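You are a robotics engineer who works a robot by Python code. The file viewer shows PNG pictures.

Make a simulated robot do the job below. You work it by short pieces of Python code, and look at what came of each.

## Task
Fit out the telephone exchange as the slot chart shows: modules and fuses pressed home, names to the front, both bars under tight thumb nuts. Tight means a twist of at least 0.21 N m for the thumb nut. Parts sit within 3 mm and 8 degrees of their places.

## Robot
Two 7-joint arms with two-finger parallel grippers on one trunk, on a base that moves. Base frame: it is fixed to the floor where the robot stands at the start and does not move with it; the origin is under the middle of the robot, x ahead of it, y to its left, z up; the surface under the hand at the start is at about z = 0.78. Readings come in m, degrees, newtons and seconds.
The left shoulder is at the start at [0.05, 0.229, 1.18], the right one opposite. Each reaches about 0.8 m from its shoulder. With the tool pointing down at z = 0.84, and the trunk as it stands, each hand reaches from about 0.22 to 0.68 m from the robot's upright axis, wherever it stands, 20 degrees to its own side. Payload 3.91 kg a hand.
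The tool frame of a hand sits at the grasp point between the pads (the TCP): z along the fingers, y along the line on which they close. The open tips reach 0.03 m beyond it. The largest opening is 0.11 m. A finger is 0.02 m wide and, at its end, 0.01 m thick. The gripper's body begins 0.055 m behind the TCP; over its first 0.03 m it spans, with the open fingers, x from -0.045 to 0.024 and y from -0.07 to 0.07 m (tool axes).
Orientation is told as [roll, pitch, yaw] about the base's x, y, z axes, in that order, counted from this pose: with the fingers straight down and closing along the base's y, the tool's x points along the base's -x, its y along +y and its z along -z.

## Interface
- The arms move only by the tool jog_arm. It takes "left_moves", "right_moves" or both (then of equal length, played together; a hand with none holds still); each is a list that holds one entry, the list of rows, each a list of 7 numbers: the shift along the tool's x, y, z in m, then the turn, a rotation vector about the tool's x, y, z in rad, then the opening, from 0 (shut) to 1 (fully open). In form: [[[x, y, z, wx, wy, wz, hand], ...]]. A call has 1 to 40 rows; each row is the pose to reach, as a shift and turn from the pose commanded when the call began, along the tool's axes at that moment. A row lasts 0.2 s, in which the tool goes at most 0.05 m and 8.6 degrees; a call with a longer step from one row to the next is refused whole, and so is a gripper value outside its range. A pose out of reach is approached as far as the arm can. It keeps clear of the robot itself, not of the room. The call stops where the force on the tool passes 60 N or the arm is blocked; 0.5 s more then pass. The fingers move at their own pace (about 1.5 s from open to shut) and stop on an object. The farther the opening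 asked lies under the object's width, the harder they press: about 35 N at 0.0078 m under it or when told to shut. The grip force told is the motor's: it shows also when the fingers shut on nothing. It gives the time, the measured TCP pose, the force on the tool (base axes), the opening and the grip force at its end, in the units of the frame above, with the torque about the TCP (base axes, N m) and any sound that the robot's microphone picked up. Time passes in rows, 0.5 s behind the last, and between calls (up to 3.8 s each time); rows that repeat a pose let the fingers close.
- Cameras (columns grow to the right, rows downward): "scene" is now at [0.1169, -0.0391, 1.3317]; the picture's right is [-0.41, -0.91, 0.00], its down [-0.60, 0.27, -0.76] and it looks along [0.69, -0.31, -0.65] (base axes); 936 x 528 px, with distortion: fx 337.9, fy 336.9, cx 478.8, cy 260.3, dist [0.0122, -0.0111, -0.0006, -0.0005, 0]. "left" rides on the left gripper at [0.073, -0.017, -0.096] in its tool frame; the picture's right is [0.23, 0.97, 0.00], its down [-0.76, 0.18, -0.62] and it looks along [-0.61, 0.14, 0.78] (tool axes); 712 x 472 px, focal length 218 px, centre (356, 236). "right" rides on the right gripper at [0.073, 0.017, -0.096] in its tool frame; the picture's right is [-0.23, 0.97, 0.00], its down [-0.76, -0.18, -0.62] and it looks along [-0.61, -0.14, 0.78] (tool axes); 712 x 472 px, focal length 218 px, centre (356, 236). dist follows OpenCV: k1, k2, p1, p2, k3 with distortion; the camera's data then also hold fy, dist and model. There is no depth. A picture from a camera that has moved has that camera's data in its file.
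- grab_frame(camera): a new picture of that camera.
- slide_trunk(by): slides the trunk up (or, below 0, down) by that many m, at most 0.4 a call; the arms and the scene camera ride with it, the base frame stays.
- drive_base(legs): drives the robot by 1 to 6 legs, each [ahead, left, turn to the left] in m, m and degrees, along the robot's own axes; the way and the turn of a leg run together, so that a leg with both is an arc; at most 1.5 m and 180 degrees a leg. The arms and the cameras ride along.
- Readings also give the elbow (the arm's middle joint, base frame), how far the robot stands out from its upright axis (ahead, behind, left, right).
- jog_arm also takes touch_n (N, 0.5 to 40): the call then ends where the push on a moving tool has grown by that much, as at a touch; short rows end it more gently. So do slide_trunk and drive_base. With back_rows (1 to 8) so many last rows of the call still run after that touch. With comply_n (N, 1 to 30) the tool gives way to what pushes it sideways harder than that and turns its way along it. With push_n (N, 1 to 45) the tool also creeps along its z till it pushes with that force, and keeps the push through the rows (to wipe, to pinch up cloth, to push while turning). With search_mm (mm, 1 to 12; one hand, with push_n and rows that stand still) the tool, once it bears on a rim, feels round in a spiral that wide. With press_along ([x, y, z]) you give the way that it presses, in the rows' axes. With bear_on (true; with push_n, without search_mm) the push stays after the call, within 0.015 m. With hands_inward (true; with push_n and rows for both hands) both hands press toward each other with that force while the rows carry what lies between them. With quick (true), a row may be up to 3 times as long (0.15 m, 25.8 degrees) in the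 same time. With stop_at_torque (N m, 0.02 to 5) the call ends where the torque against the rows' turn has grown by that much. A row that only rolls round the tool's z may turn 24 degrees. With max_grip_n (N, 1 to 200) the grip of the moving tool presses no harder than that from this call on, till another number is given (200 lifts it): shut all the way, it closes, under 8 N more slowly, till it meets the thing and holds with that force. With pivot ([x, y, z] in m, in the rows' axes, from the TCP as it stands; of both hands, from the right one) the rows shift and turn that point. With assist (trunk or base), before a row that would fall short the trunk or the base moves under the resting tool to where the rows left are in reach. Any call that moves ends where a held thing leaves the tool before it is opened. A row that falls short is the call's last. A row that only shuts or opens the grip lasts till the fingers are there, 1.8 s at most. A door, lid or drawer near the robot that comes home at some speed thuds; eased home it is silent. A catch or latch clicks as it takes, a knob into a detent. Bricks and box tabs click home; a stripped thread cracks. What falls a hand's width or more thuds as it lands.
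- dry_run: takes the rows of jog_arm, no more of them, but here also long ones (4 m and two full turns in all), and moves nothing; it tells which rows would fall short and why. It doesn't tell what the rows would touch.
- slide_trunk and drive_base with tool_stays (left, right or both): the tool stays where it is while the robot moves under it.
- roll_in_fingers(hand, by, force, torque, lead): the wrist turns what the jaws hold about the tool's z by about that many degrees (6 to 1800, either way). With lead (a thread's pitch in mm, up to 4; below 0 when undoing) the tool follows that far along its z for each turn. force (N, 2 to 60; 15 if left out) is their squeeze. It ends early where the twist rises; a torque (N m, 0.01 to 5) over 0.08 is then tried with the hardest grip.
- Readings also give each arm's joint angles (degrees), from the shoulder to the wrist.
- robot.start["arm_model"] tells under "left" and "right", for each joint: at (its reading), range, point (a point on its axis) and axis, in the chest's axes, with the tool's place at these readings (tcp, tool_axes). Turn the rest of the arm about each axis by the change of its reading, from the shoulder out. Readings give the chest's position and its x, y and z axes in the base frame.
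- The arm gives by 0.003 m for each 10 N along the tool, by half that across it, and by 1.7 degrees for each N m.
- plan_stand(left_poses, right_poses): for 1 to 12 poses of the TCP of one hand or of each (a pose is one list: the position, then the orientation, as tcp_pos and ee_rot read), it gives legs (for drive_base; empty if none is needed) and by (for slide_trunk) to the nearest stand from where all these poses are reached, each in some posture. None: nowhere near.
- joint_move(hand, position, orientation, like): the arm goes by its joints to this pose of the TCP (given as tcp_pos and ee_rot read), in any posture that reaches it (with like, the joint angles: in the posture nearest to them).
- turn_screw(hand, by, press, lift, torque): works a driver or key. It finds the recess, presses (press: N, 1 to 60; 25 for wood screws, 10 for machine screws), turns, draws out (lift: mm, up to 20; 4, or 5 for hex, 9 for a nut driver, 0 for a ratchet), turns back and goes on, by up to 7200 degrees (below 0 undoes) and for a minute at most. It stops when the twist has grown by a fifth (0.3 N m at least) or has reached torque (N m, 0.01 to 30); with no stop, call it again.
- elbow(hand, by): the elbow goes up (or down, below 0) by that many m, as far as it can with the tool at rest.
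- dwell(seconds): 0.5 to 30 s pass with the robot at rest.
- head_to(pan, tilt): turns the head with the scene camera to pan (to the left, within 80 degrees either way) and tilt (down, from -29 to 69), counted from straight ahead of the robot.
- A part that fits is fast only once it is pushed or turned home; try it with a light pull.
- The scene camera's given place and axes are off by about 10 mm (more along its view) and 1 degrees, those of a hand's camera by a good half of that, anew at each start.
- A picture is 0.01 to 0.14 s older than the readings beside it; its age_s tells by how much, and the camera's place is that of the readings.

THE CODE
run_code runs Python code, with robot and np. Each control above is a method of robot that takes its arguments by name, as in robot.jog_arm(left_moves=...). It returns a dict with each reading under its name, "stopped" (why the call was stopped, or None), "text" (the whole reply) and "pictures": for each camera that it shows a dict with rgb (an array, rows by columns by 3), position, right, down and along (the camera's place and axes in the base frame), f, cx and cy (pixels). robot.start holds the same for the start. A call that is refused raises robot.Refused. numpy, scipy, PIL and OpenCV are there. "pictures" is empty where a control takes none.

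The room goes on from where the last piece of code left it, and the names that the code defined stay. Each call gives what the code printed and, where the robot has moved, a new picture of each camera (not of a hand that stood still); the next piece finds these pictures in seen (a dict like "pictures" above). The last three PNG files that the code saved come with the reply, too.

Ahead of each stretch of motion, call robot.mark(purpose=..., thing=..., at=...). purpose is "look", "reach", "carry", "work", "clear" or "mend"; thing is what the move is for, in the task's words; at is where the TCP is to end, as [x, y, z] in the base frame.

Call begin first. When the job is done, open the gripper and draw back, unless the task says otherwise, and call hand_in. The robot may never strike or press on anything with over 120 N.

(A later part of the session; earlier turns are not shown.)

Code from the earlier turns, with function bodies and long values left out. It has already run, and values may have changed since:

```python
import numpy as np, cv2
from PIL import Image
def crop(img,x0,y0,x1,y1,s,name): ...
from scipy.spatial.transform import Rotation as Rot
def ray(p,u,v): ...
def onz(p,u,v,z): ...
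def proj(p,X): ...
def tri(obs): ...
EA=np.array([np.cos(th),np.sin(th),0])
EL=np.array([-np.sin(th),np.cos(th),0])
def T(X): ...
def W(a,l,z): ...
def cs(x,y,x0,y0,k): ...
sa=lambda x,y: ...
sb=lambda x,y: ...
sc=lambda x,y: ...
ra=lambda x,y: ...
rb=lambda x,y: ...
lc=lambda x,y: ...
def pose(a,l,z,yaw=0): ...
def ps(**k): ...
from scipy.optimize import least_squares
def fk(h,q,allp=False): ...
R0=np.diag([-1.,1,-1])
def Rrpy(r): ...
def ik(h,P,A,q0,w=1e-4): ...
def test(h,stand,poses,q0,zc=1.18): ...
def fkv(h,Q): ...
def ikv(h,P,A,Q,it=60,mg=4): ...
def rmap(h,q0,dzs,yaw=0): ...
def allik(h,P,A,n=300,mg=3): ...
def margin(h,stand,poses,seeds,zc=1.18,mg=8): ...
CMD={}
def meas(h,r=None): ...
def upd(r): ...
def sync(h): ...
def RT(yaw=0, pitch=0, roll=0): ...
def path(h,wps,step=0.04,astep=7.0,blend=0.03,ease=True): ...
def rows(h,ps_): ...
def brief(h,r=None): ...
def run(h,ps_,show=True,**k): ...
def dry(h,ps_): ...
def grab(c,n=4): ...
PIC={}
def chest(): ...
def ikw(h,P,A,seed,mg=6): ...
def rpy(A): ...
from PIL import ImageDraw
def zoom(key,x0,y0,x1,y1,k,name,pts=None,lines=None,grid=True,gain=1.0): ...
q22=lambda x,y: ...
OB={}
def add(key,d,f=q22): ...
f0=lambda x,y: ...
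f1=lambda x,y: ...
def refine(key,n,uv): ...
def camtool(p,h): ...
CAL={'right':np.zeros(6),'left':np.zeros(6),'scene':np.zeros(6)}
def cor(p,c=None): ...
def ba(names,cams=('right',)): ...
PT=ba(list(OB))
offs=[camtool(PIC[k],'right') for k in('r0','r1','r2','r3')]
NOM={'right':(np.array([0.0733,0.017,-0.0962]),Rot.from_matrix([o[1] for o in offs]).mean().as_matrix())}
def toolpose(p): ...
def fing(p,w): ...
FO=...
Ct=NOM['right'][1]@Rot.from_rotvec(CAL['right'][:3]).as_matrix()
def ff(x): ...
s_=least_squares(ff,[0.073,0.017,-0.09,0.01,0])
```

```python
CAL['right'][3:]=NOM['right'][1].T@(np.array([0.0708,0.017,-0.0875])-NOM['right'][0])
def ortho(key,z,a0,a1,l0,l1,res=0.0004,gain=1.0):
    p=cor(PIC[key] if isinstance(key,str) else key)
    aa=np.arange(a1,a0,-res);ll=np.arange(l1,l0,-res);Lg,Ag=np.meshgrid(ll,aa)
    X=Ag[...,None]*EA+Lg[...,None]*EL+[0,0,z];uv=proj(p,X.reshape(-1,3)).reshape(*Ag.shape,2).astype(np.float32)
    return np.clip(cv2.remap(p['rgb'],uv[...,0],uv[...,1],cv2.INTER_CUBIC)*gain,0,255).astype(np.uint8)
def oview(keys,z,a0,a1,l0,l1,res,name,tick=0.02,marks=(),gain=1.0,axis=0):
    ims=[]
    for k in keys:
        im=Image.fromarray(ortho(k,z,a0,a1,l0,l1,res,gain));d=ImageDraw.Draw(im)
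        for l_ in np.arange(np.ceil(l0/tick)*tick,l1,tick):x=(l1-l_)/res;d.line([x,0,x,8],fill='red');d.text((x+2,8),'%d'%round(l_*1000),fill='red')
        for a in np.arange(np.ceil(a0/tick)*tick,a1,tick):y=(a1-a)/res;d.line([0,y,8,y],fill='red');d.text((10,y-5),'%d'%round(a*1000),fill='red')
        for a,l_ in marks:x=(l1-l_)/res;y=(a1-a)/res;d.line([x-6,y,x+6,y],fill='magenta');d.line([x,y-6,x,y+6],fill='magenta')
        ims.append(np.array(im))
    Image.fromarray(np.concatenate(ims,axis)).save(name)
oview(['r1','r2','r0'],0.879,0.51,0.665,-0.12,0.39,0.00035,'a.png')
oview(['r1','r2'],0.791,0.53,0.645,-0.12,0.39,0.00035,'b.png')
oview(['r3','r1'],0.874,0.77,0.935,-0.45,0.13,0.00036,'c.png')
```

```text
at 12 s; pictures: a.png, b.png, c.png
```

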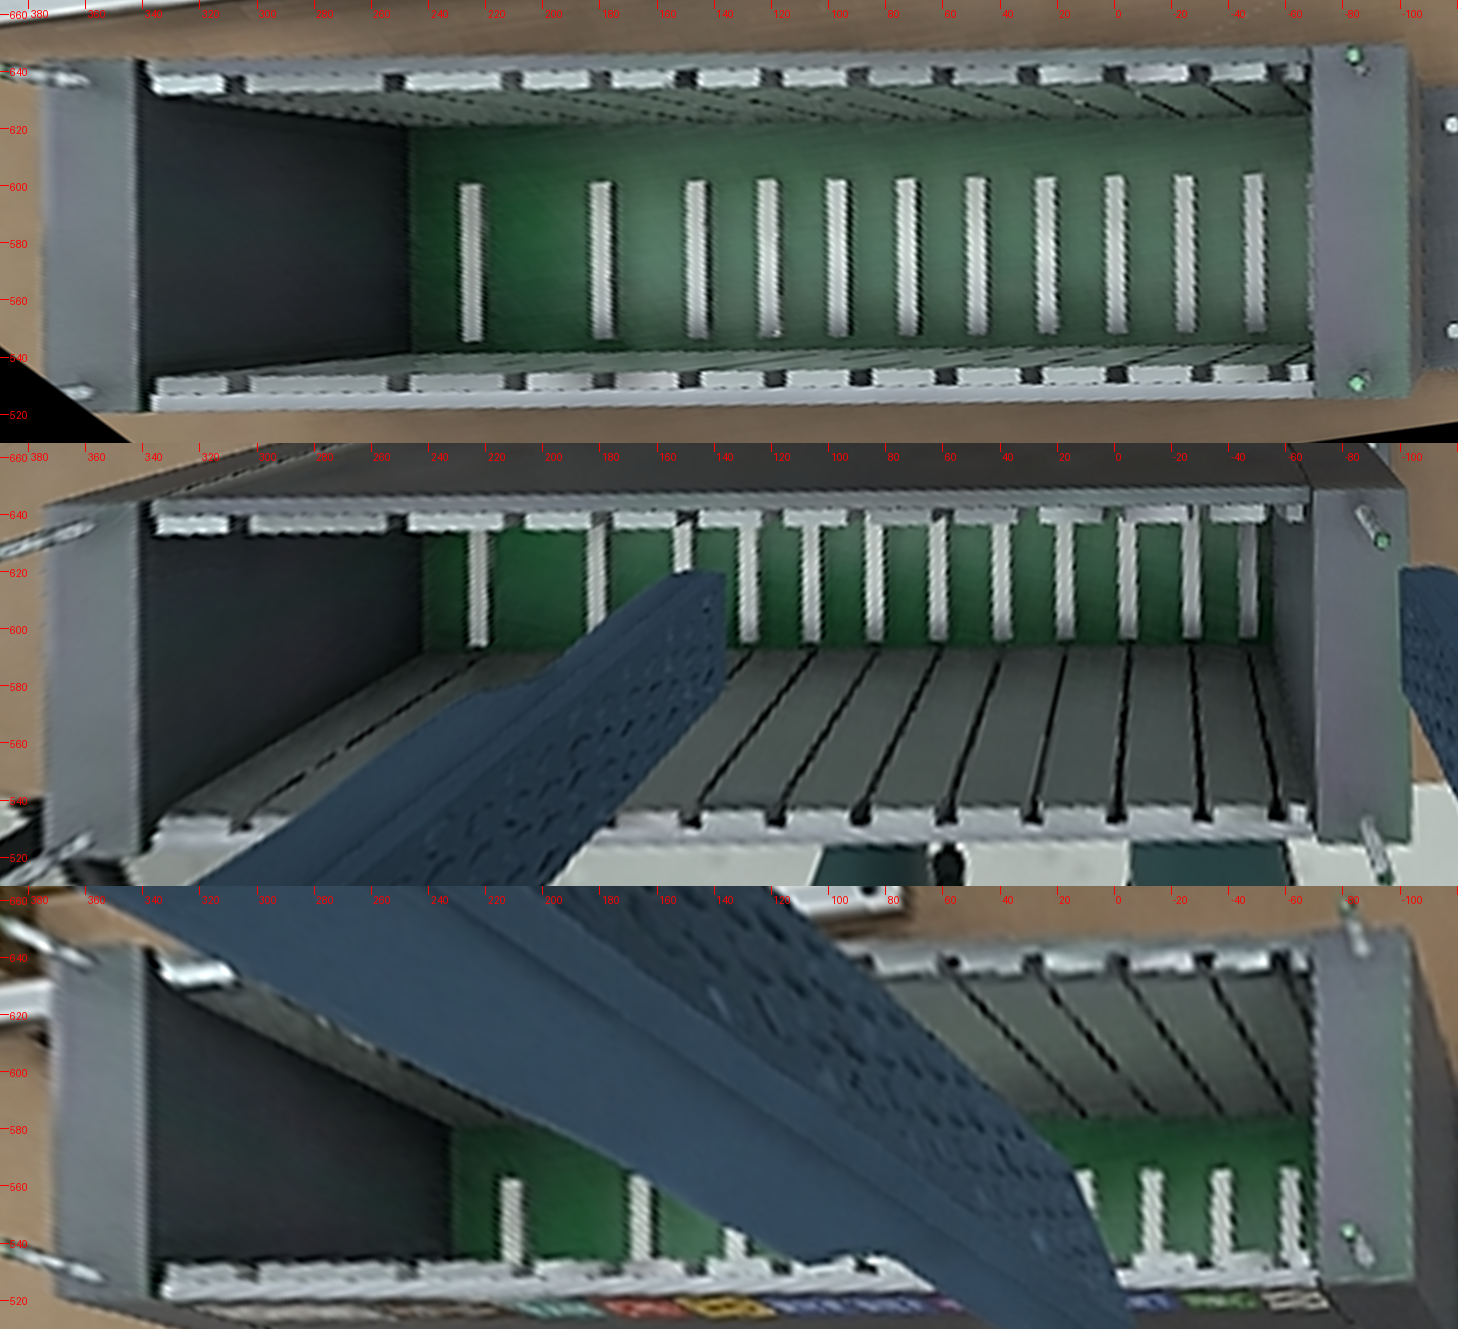

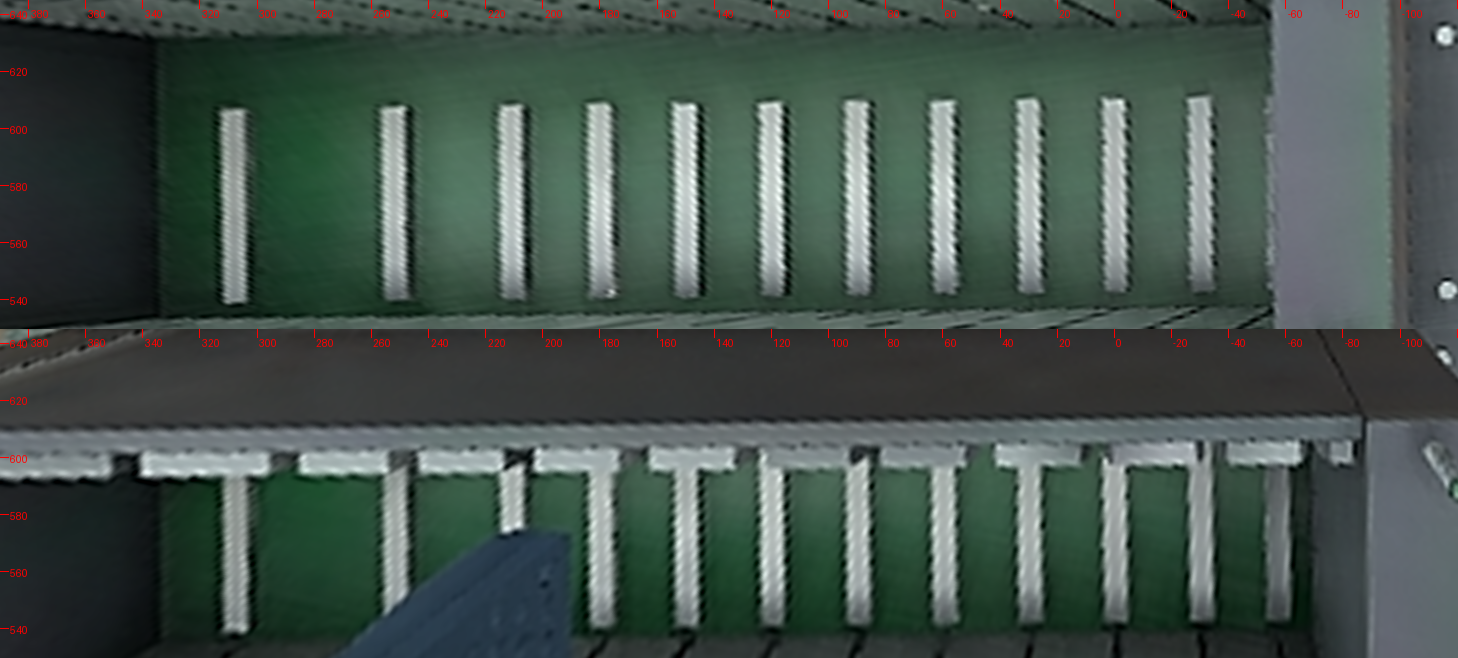

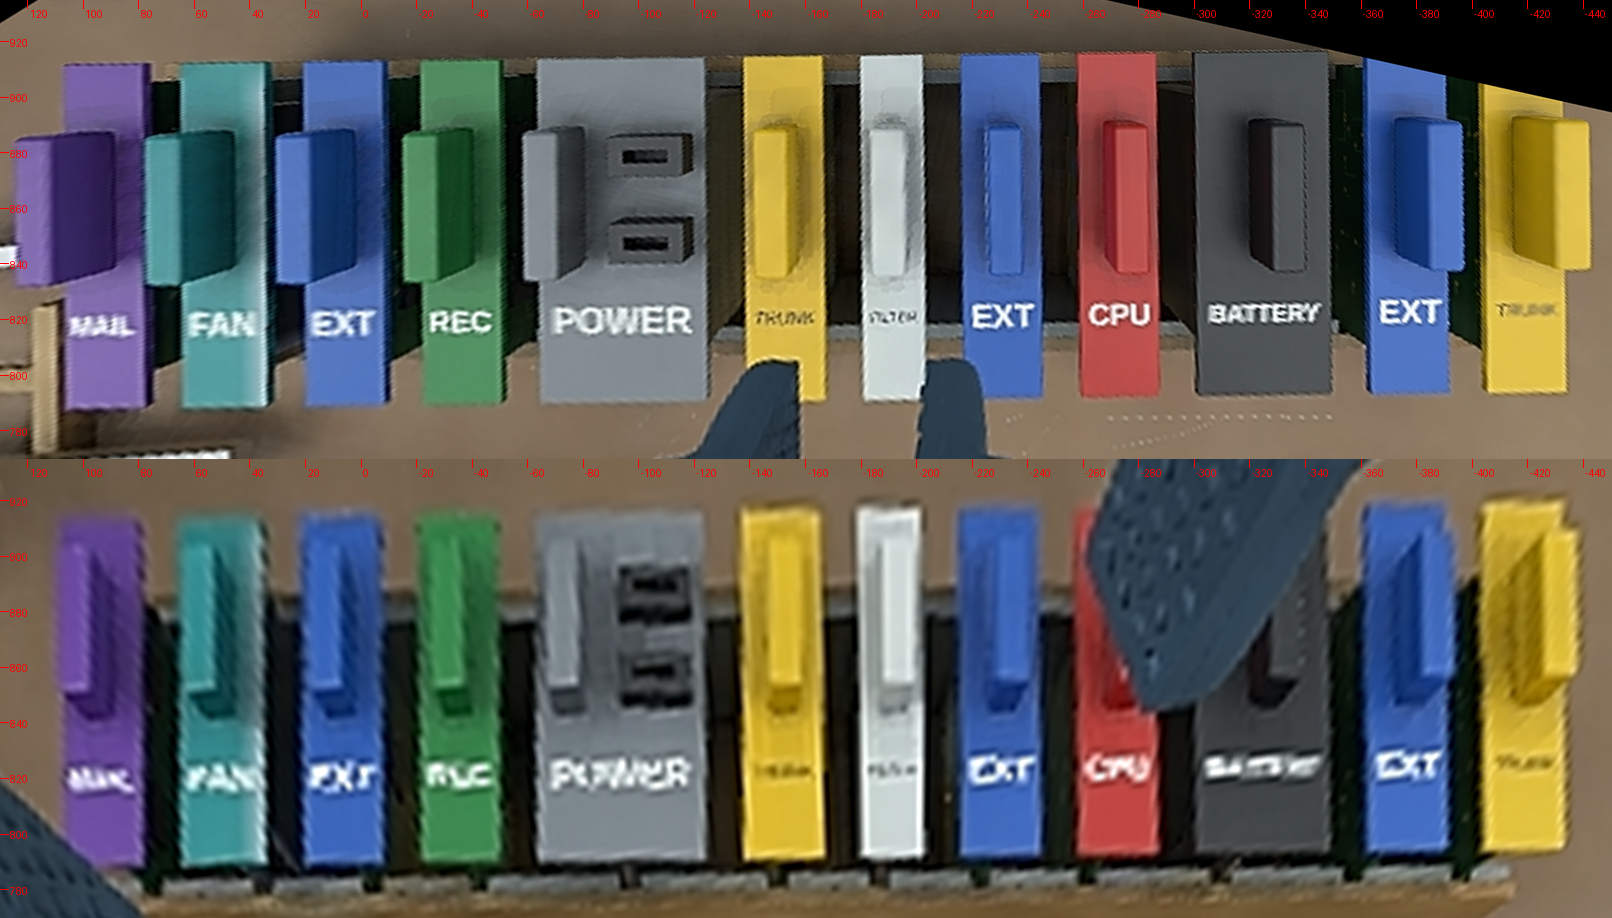

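```python
th=np.radians(-20.3)
EA=np.array([np.cos(th),np.sin(th),0]);EL=np.array([-np.sin(th),np.cos(th),0])
from scipy.ndimage import gaussian_filter1d as gf
from scipy.signal import find_peaks
def prof(key,z,a0,a1,l0,l1,along,res=0.0001):
    im=ortho(key,z,a0,a1,l0,l1,res).astype(float)
    if along=='l': return np.arange(l1,l0,-res),im.mean(0)
    return np.arange(a1,a0,-res),im.mean(1)
def edges(key,z,a0,a1,l0,l1,along,thr=2.0):
    x,v=prof(key,z,a0,a1,l0,l1,along);g=np.linalg.norm(gf(v,4,axis=0,order=1),axis=1)
    pk,_=find_peaks(g,height=thr,distance=12);return np.round(x[pk]*1000,1),np.round(g[pk],1)
for k,z,a in(('r1',0.791,(0.55,0.60)),('r2',0.791,(0.548,0.568))):
    x,v=prof(k,z,*a,-0.075,0.33,'l');w=v[:,0];m=(w>(np.percentile(w,95)+np.percentile(w,30))/2).astype(int);d=np.diff(np.r_[0,m,0]);i0=np.where(d>0)[0];i1=np.where(d<0)[0]-1
    print(k,np.round((x[i0]+x[i1])/2*1000,1),np.round((x[i0]-x[i1])*1000,1))
for k in('r1','r2'):
    for lc_ in(-0.092,0.35):print(k,'end block',lc_,edges(k,0.879,0.51,0.66,lc_-0.012 if lc_<0 else lc_-0.012,lc_-0.008,'a',1.0))
    for lc_ in(-0.021,0.04,0.10,0.222,0.275):print(k,'wall',lc_,edges(k,0.877,0.51,0.66,lc_-0.008,lc_+0.008,'a',1.5)[0])
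print('plates l',edges('r3',0.874,0.895,0.908,-0.45,0.12,'l'))
print('plates l',edges('r3',0.874,0.826,0.832,-0.45,0.12,'l'))
for lc_ in(0.085,0.042,0,-0.043,-0.1,-0.16,-0.2,-0.24,-0.282,-0.333,-0.385,-0.427):print(lc_,edges('r3',0.874,0.78,0.80,lc_-0.004,lc_+0.004,'a',1.2)[0],edges('r3',0.874,0.90,0.925,lc_-0.004,lc_+0.004,'a',1.2)[0])
oview(['r3','r1'],0.896,0.80,0.92,-0.45,0.13,0.00036,'a.png')
oview(['r1','r2'],0.877,0.51,0.665,-0.12,0.10,0.0002,'b.png')
```

```text
r1 [302.3 246.2 205.2 174.1 144.1 114.1  84.   54.   23.9  -6.1 -36.1] [6.9 7.4 7.5 7.9 7.6 7.7 7.6 7.5 7.4 7.4 7.1]
r2 [301.8 246.  173.8 144.  113.9  83.9  53.8  23.7  -6.2 -36.2 -65.4] [7.9 7.8 8.3 7.9 8.  7.9 7.9 8.  7.7 7.7 2.7]
r1 end block -0.092 (array([648.1, 524.7, 513.2]), array([ 1.6,  1.8, 15.6]))
r1 end block 0.35 (array([649.4, 648.1, 646.8, 526.8, 525.4, 524.1, 514.2]), array([1.1, 1.8, 1.6, 1.1, 2.7, 4.5, 7.6]))
r1 wall -0.021 [648.3 642.2 638.7 636.7 634.8 631.9 603.7 543.6 541.5 539.6 536.6 535.1 531.3 530.1 528.9 524.8 523.3]
r1 wall 0.04 [648.2 641.8 638.8 636.8 634.9 633.  626.4 603.6 548.5 543.3 540.7 539.4 538.1 536.6 535.1 531.2 530.  528.8 524.7 523.3]
r1 wall 0.1 [648.3 642.2 638.6 636.6 603.4 545.1 543.6 541.  537.9 536.5 531.1 529.9 524.6 523.1]
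r1 wall 0.222 [648.1 642.  638.6 636.5 634.6 633.3 624.3 603.1 548.  545.1 543.5 536.3 530.1 528.7 524.5]
r1 wall 0.275 [641.7 638.4 636.3 634.4 628.4 540.8 536.2 531.2 530.  528.6 524.6]
r2 end block -0.092 (array([657.7, 656.3, 648.1, 632.5, 630.9, 627.5, 626.1, 526.6, 523.7, 519.9, 514.1, 510.5]), array([2.1, 1.8, 4.7, 3.3, 5.5, 2.3, 1.7, 3. , 8.9, 2.3, 4.1, 2.1]))
r2 end block 0.35 (array([656.6, 654.8, 653.1, 647.9, 527. , 525.3, 523.5, 521.6, 518.1, 514.4, 510.8]), array([1.6, 9.4, 1.5, 3.7, 1.2, 1.5, 3. , 2.2, 3.6, 4.6, 2.8]))
r2 wall -0.021 [648.3 641.9 638.  636.2 634.3 538.6 535.9 533.2 524.1 521.1]
r2 wall 0.04 [650.1 648.3 643.1 641.5 638.2 636.2 595.3 538.7 535.9 526.9 524. ]
r2 wall 0.1 [648.2 643.6 641.8 640.  638.1 636.2 595.3 593.  538.8 536. ]
r2 wall 0.222 [650.  648.  643.5 641.7 638.1 636.  634.  595.2]
r2 wall 0.275 [648.  641.4 638.  635.9 633.7]
plates l (array([  69.4,   66.2,   55.8,   54.1,   27.4,   25.6,   11.5,    9.8,  -16.9,  -19.4,  -30.7,  -32.3,  -59. ,  -61.1,  -72.6,  -74.2, -133. ,
       -145.6, -147. , -148.4, -174. , -175.5, -177.1, -187.5, -189. , -190.4, -210. , -211.5, -213. , -225.3, -253.5, -267.4, -295.5, -308.3,
       -309.5, -357.6, -360.1, -369.8, -371.6, -399.8, -411.4, -413.6]), array([ 9.3,  2.8, 16.3,  3.3,  3.8, 17.9, 14.5,  2.3, 11.2,  2.9, 15.3,  3. , 11.5,  2.5, 18.3,  2.9, 12.9,  3.1, 21.6,  3.7,  2.3, 18.6,  2. ,
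        2.4, 26.4,  3.4,  2.9, 25.6,  2.3, 10.8, 12.6, 13. , 13.8,  2.5, 10.8, 11.1,  2.4,  7.4, 10.7, 13.1,  6.7,  5. ]))
plates l (array([ 100.5,   98.2,   69.8,   66.3,   56.1,   54. ,   27.6,   25.6,   22.4,   11.8,    9.7,  -16.8,  -19. ,  -30.5,  -32.4,  -57.1,  -58.8,
        -60.9,  -72.5,  -74.3, -131.2, -133. , -145.3, -146.9, -148.5, -173.8, -175.5, -187.1, -188.9, -190.4, -209.8, -211.6, -213.3, -225.1,
       -252. , -253.5, -267.3, -268.9, -294.3, -295.6, -309.4, -357.6, -369.8, -371.6, -398.4, -399.9, -402.1, -403.5, -411.5, -413.7, -440.5,
       -441.8, -443.1]), array([ 2. ,  5.9, 10.2,  4. , 16.9,  3.2,  4.6, 20.5,  2.5, 14.2,  2.7, 10.5,  3.5, 13.8,  2.9,  2.2, 10.2,  3.8, 17. ,  3.1,  2.4, 14.1,  3.6,
       19.9,  4.3,  3.9, 20.5,  2.1, 28.6,  4.9,  2.6, 26.2,  2.4, 14.7,  2.3, 14.3, 11.9,  2. ,  2.7, 17.3, 10.4, 11.7,  6. , 12.2,  2.1, 17.1,
        2.6,  2.7, 13. , 11.3,  2.6, 10.4,  2.5]))
0.085 [791.2 789.1 787. ] [912.3]
0.042 [791.1 789.  787. ] [912.5]
0 [789.4] [912.8]
-0.043 [789.5] [912.8]
-0.1 [789.3] [913.]
-0.16 [] [914.4 913.2 911.9]
-0.2 [791.1 789.2 787.3] [914.5 913.2 911.8]
-0.24 [789.3] [912.9]
-0.282 [789.4 782.5 781. ] [913.6]
-0.333 [790.9 789.3 787.7 782.6 781.1] [919.6 914.  912.5]
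-0.385 [789.4] [907.4]
-0.427 [791.  789.5 787.9] []
at 12 s; pictures: a.png, b.png
```

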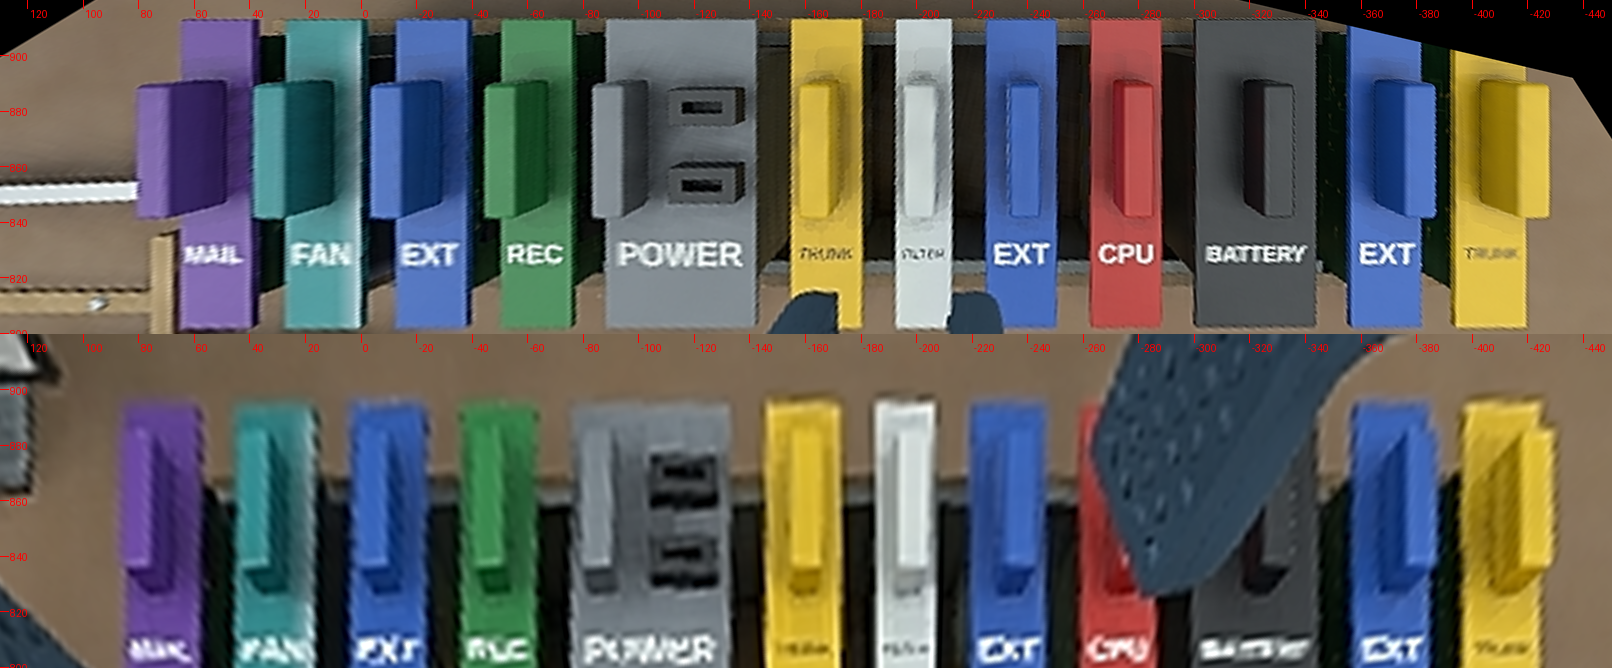

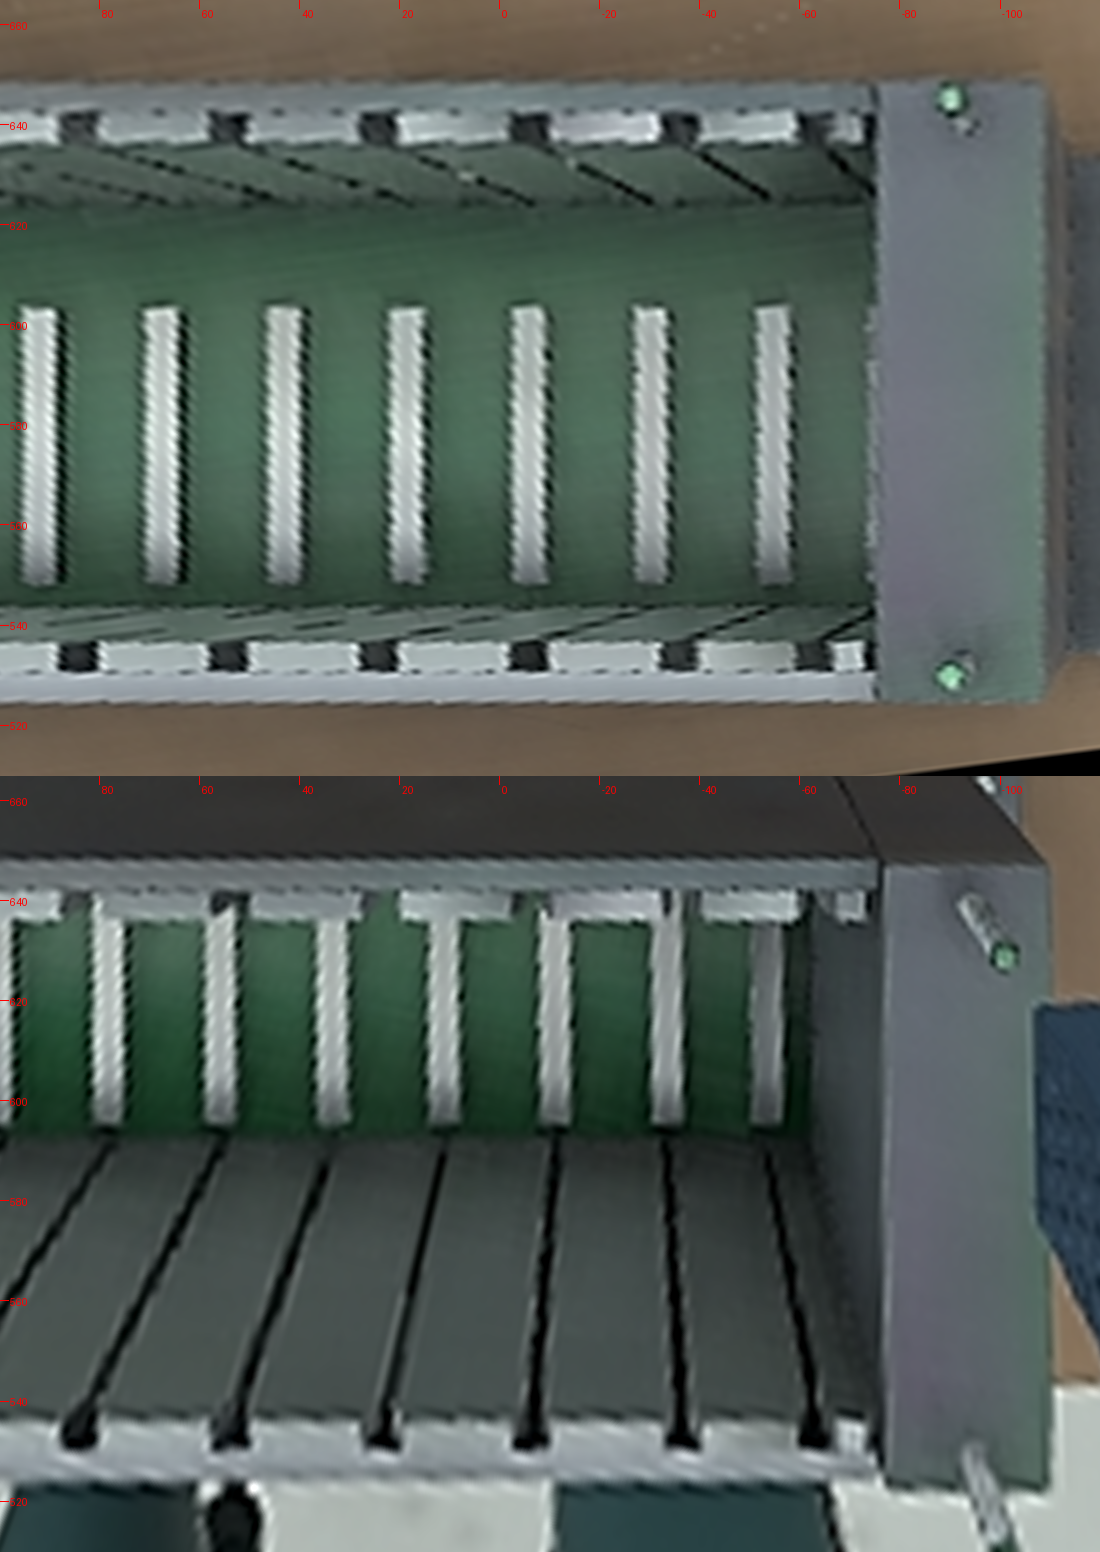

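```python
def tp(h='right',p=None,show=True):
    if p is None:
        p=robot.grab_frame(camera=h)['pictures'][h];p['cam']=h
    P,A=toolpose(p)
    if show:
        rp=Rot.from_matrix(Rot.from_euler('z',-th).as_matrix()@A@R0.T).as_euler('xyz',degrees=True)
        print(' true',T(P),np.round(rp,2),'true-cmd mm',np.round(T(P-CMD[h][0])*1000,1),'deg',np.round(T(Rot.from_matrix(A@CMD[h][1].T).as_rotvec(degrees=True)),2))
    return P,A
tp()
RA=0.5863;SA=0.8513
SLOT=dict(FILTER=-0.0632,REC=-0.0362,EXTc=-0.0062,TRUNKb=0.0238,MAIL=0.0538,EXTb=0.0839,EXTa=0.1139,TRUNKa=0.1439,CPU=0.174,FAN=0.205,BATTERY=0.246,POWER=0.302)
SRC=dict(FILTER=-0.2003,REC=-0.0451,EXTc=-0.3855,TRUNKb=-0.4275,MAIL=0.0832,EXTb=-0.2393,EXTa=-0.003,TRUNKa=-0.1612,CPU=-0.2814,FAN=0.0402,BATTERY=-0.3334,POWER=-0.103)
GA=0.003;GZ=0.9065;OPEN=0.022/0.11
Pg=W(SA+GA,SRC['FILTER'],GZ)
robot.mark(purpose='reach',thing='FILTER module',at=list(map(float,Pg)))
pl=path('right',[(Pg+[0,0,0.045],RT(180),OPEN),(Pg,RT(180),OPEN)],step=0.025,blend=0.015)
r=run('right',pl);tp()
PIC['r4']=grab('right',3)
zoom('r4',240,100,480,300,5,'a.png')
```

```text
true [ 0.8432 -0.2036  1.0002] [  0.02  -0.08 179.48] true-cmd mm [-1.7  0.3  0.2] deg [-0.02  0.08  0.08]
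right t=13.0 P [ 0.8551 -0.1975  0.9071] rpy [  0.2  -0.1 179.9] F [-0.2 -0.1  0.2] M [ 0.01 -0.01  0.01] w 0.0226 g 0.0 q [  90.   57. -108.   65.  -82.   74.   27.] stop: None
 true [ 0.8534 -0.1976  0.9081] [   0.3    -0.13 -179.94] true-cmd mm [-0.9  2.7  1.6] deg [-0.3   0.13  0.06]
at 13 s; pictures: scene, right, a.png
```

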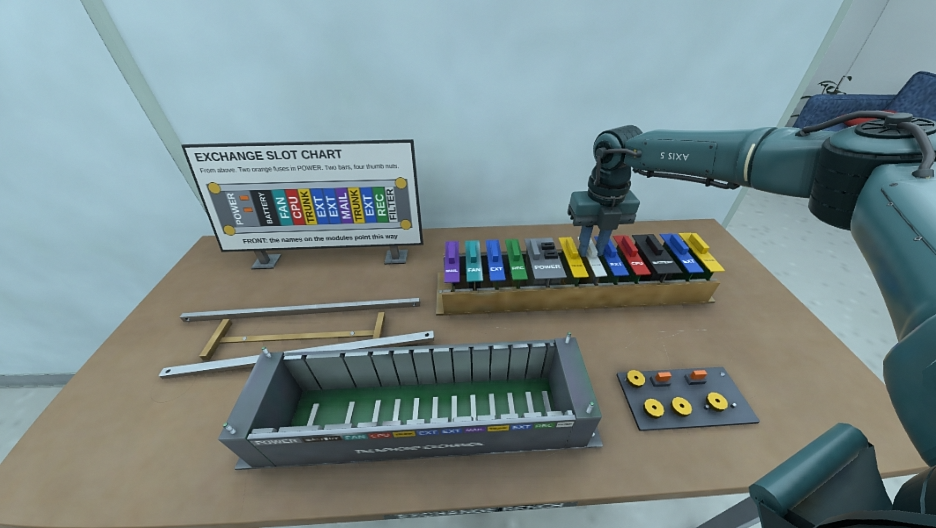

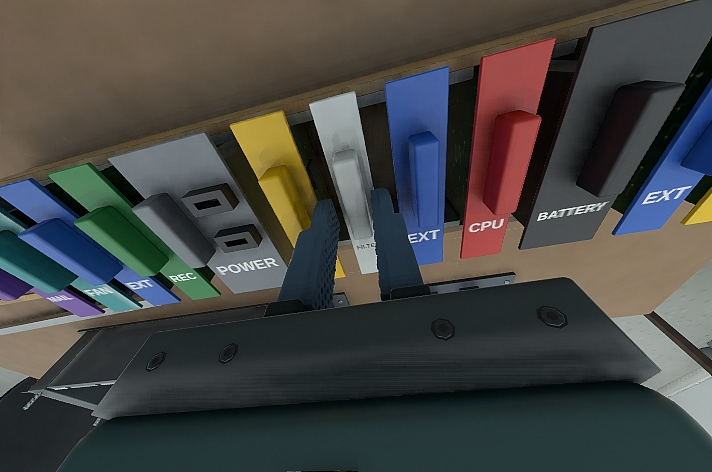

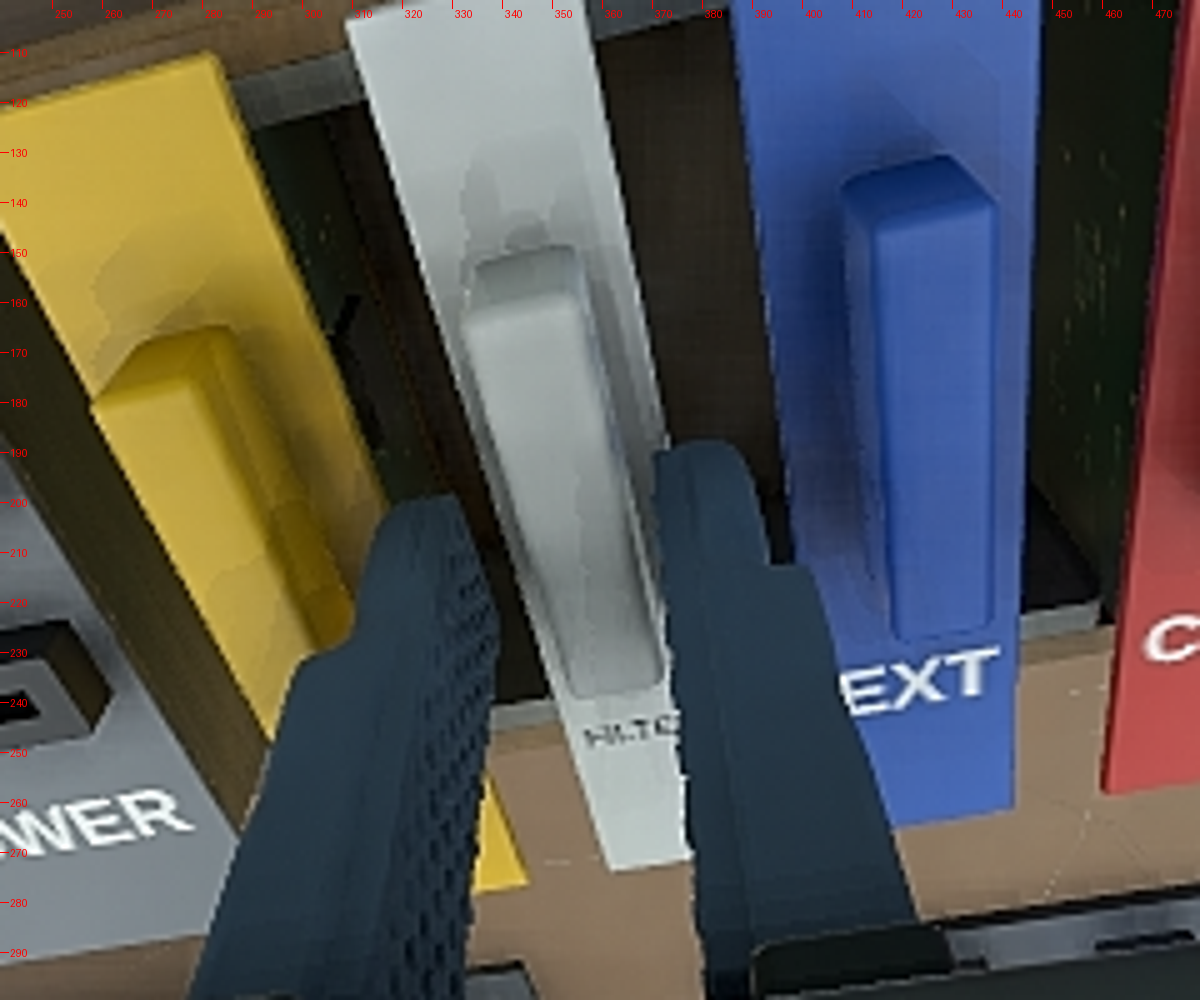

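```python
for z in(0.873,0.874,0.875):
    print(z,edges('r4',z,0.895,0.908,-0.37,0.0,'l',6)[0])
    for lc_ in(-0.1,-0.24,-0.282):print(lc_,edges('r4',z,0.78,0.80,lc_-0.004,lc_+0.004,'a',3)[0],edges('r4',z,0.90,0.925,lc_-0.004,lc_+0.004,'a',3)[0])
tp()
oview(['r4','r3'],0.892,0.82,0.905,-0.35,-0.06,0.0002,'a.png',tick=0.01)
```

```text
0.873 [ -12.9  -26.8  -55.7  -69.7 -131.2 -145.6 -174.7 -188.5 -211.5 -225.3 -254.4 -267.5 -268.7 -297.6 -311.7]
-0.1 [786.] [917.3 912.4]
-0.24 [786.1] [917.6 912.6]
-0.282 [] [917.6 912.6]
0.874 [ -14.5  -28.3  -57.   -70.8 -131.9 -146.1 -175.  -188.7 -211.5 -225.2 -254.1 -267.  -268.3 -296.9 -310.9]
-0.1 [787.1] [917.4 912.5]
-0.24 [787.2] [917.7 912.7]
-0.282 [] [917.7 912.7]
0.875 [ -16.2  -29.8  -58.3  -72.  -132.5 -146.7 -175.4 -188.9 -211.5 -225.1 -253.8 -266.6 -267.8 -296.2 -310.1 -358.7]
-0.1 [788.3] [917.4 912.6]
-0.24 [788.4] [917.7 912.8]
-0.282 [] [917.7 912.8]
 true [ 0.8534 -0.1976  0.9081] [   0.3    -0.13 -179.94] true-cmd mm [-0.9  2.7  1.6] deg [-0.3   0.13  0.06]
at 13 s; pictures: a.png
```

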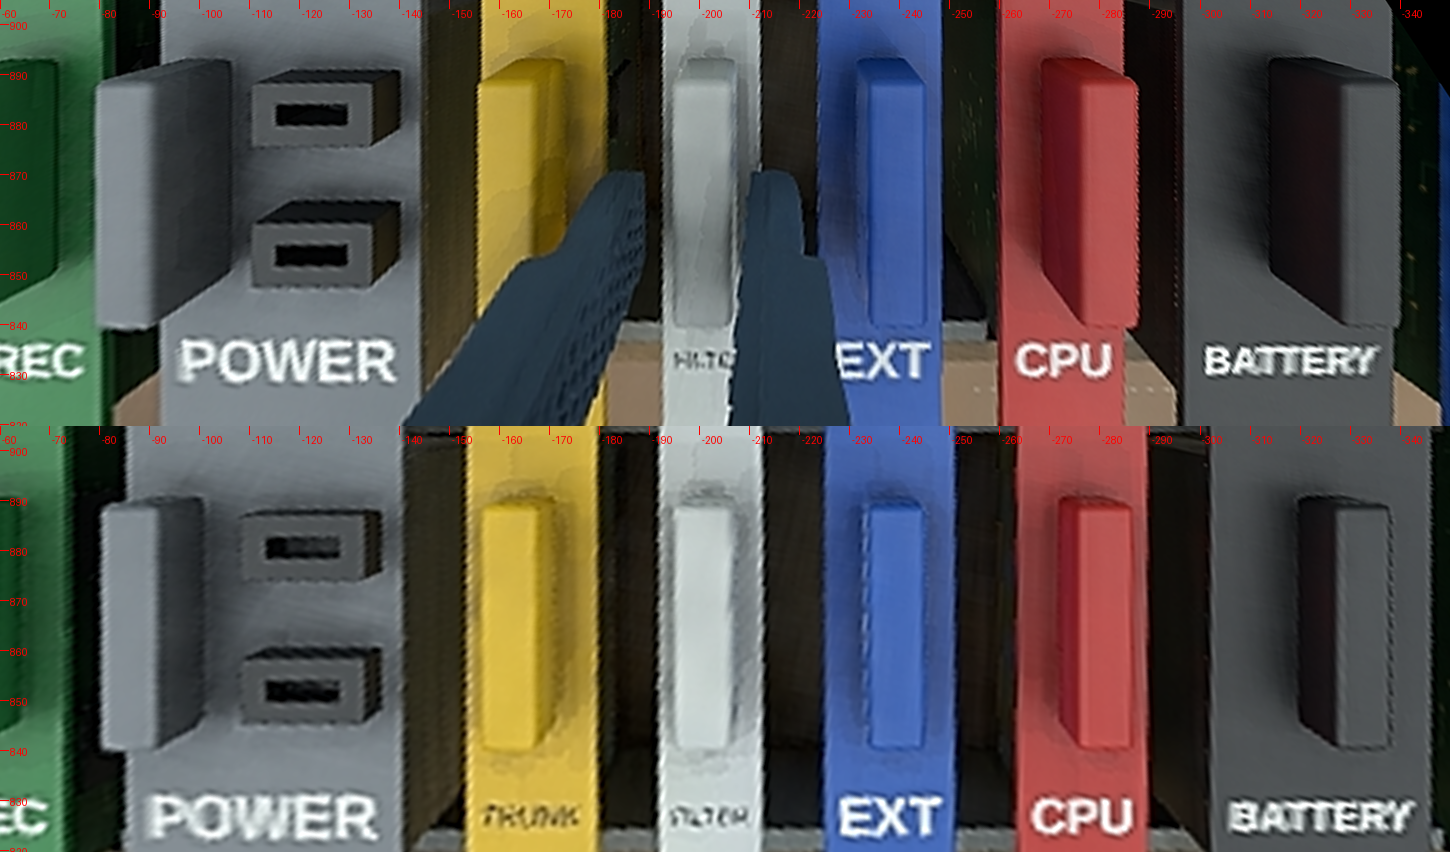

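```python
for k in('s1','s2','s3'):print(PIC[k]['position'],PIC[k]['reading']['chest position'])
Pc=CMD['right'][0]+W(0.0005,-0.0022,0)
robot.mark(purpose='reach',thing='FILTER module',at=list(map(float,Pc)))
r=run('right',[(Pc,RT(180),OPEN*0.8),(Pc,RT(180),0.0),(Pc,RT(180),0.0)]);tp()
PIC['r5']=grab('right',3)
zoom('r5',240,70,480,300,5,'a.png')
```

```text
[ 0.3275 -0.0547  1.3334] [0.211, -0.0138, 1.1822]
[ 0.3276 -0.0545  1.3372] [0.2116, -0.0149, 1.1855]
[ 0.3276 -0.0546  1.3376] [0.2115, -0.015, 1.1859]
right t=13.9 P [ 0.8556 -0.2003  0.906 ] rpy [  0.1  -0.1 179.9] F [0.5 0.1 0.4] M [ 0.05 -0.03 -0.06] w 0.011 g 34.5 q [  90.   57. -108.   64.  -82.   74.   26.] stop: None
 true [ 0.8543 -0.2008  0.9068] [  0.14  -0.02 179.97] true-cmd mm [-0.5  1.7  0.3] deg [-0.14  0.02 -0.03]
at 14 s; pictures: scene, right, a.png
```

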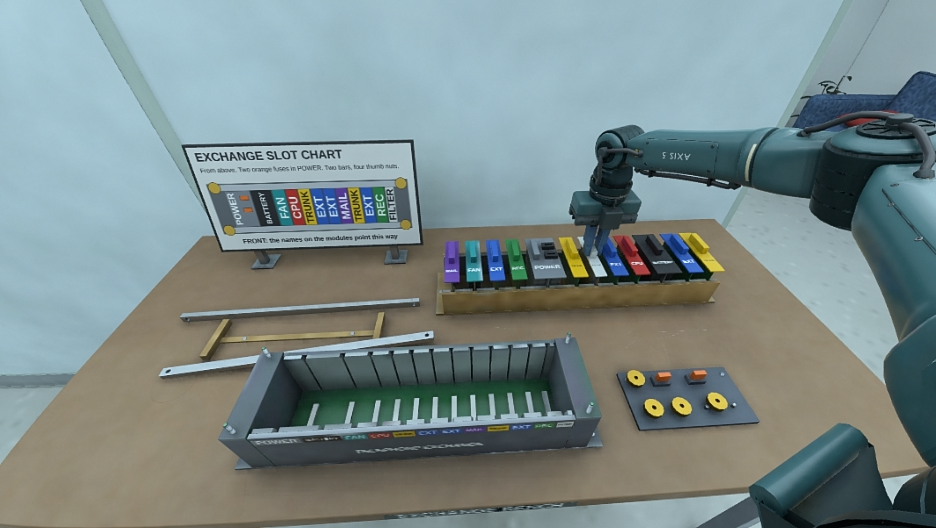

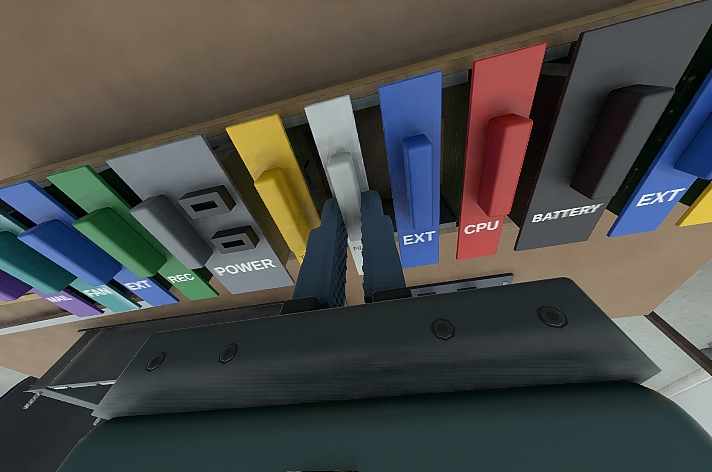

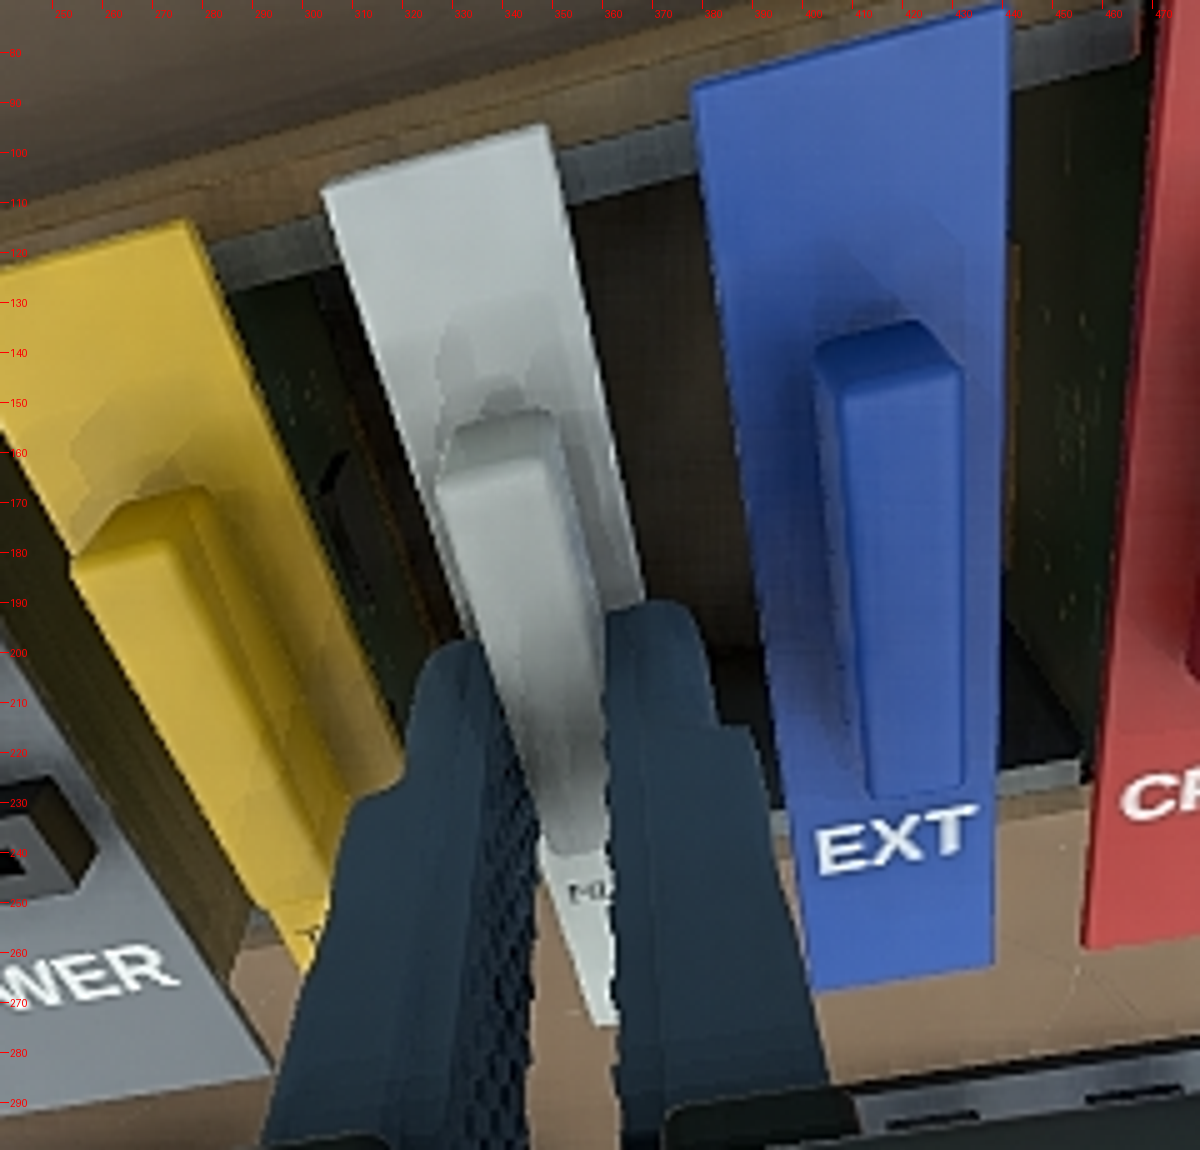

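```python
Pc=CMD['right'][0];Ph=W(RA+GA,SLOT['FILTER'],1.02)
pl=path('right',[(W(SA+GA,SRC['FILTER']-0.001,1.05),RT(180),0),(W(RA+GA+0.03,SLOT['FILTER']-0.005,1.048),RT(180),0),(Ph,RT(180),0)],step=0.035,blend=[0.04,0.02])
print(np.array([T(p) for p,a,g in pl]))
dry('right',pl)
robot.mark(purpose='carry',thing='FILTER module',at=list(map(float,W(RA+GA,SLOT['FILTER'],0.912))))
r=run('right',pl);tp()
PIC['r6']=grab('right',3);PIC['s6']=grab('scene',4)
zoom('s6',480,230,640,440,6,'a.png');zoom('r6',220,60,500,310,5,'b.png')
```

```text
[[ 0.8547 -0.2024  0.9229]
 [ 0.8546 -0.2021  0.9558]
 [ 0.8545 -0.2018  0.9886]
 [ 0.8537 -0.2011  1.0206]
 [ 0.8437 -0.1953  1.0419]
 [ 0.8219 -0.183   1.0497]
 [ 0.7934 -0.1668  1.0495]
 [ 0.7648 -0.1506  1.0492]
 [ 0.7362 -0.1344  1.049 ]
 [ 0.7077 -0.1182  1.0488]
 [ 0.6791 -0.1021  1.0485]
 [ 0.6505 -0.0859  1.0483]
 [ 0.6224 -0.071   1.0456]
 [ 0.5976 -0.0646  1.0278]
 [ 0.5893 -0.0632  1.02  ]]
every row is in reach
right t=17.4 P [ 0.589  -0.0612  1.0195] rpy [  0.2  -0.1 179.9] F [ 0.1 -0.1 -0.2] M [-0.03 -0.03  0.  ] w 0.0109 g 34.8 q [ 109.   68. -105.  134.  -83.   87.   85.] stop: None
 true [ 0.5873 -0.0639  1.0202] [  0.25   0.03 180.  ] true-cmd mm [-2.  -0.7  0.2] deg [-0.25 -0.03 -0.  ]
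at 17 s; pictures: scene, right, a.png, b.png
```

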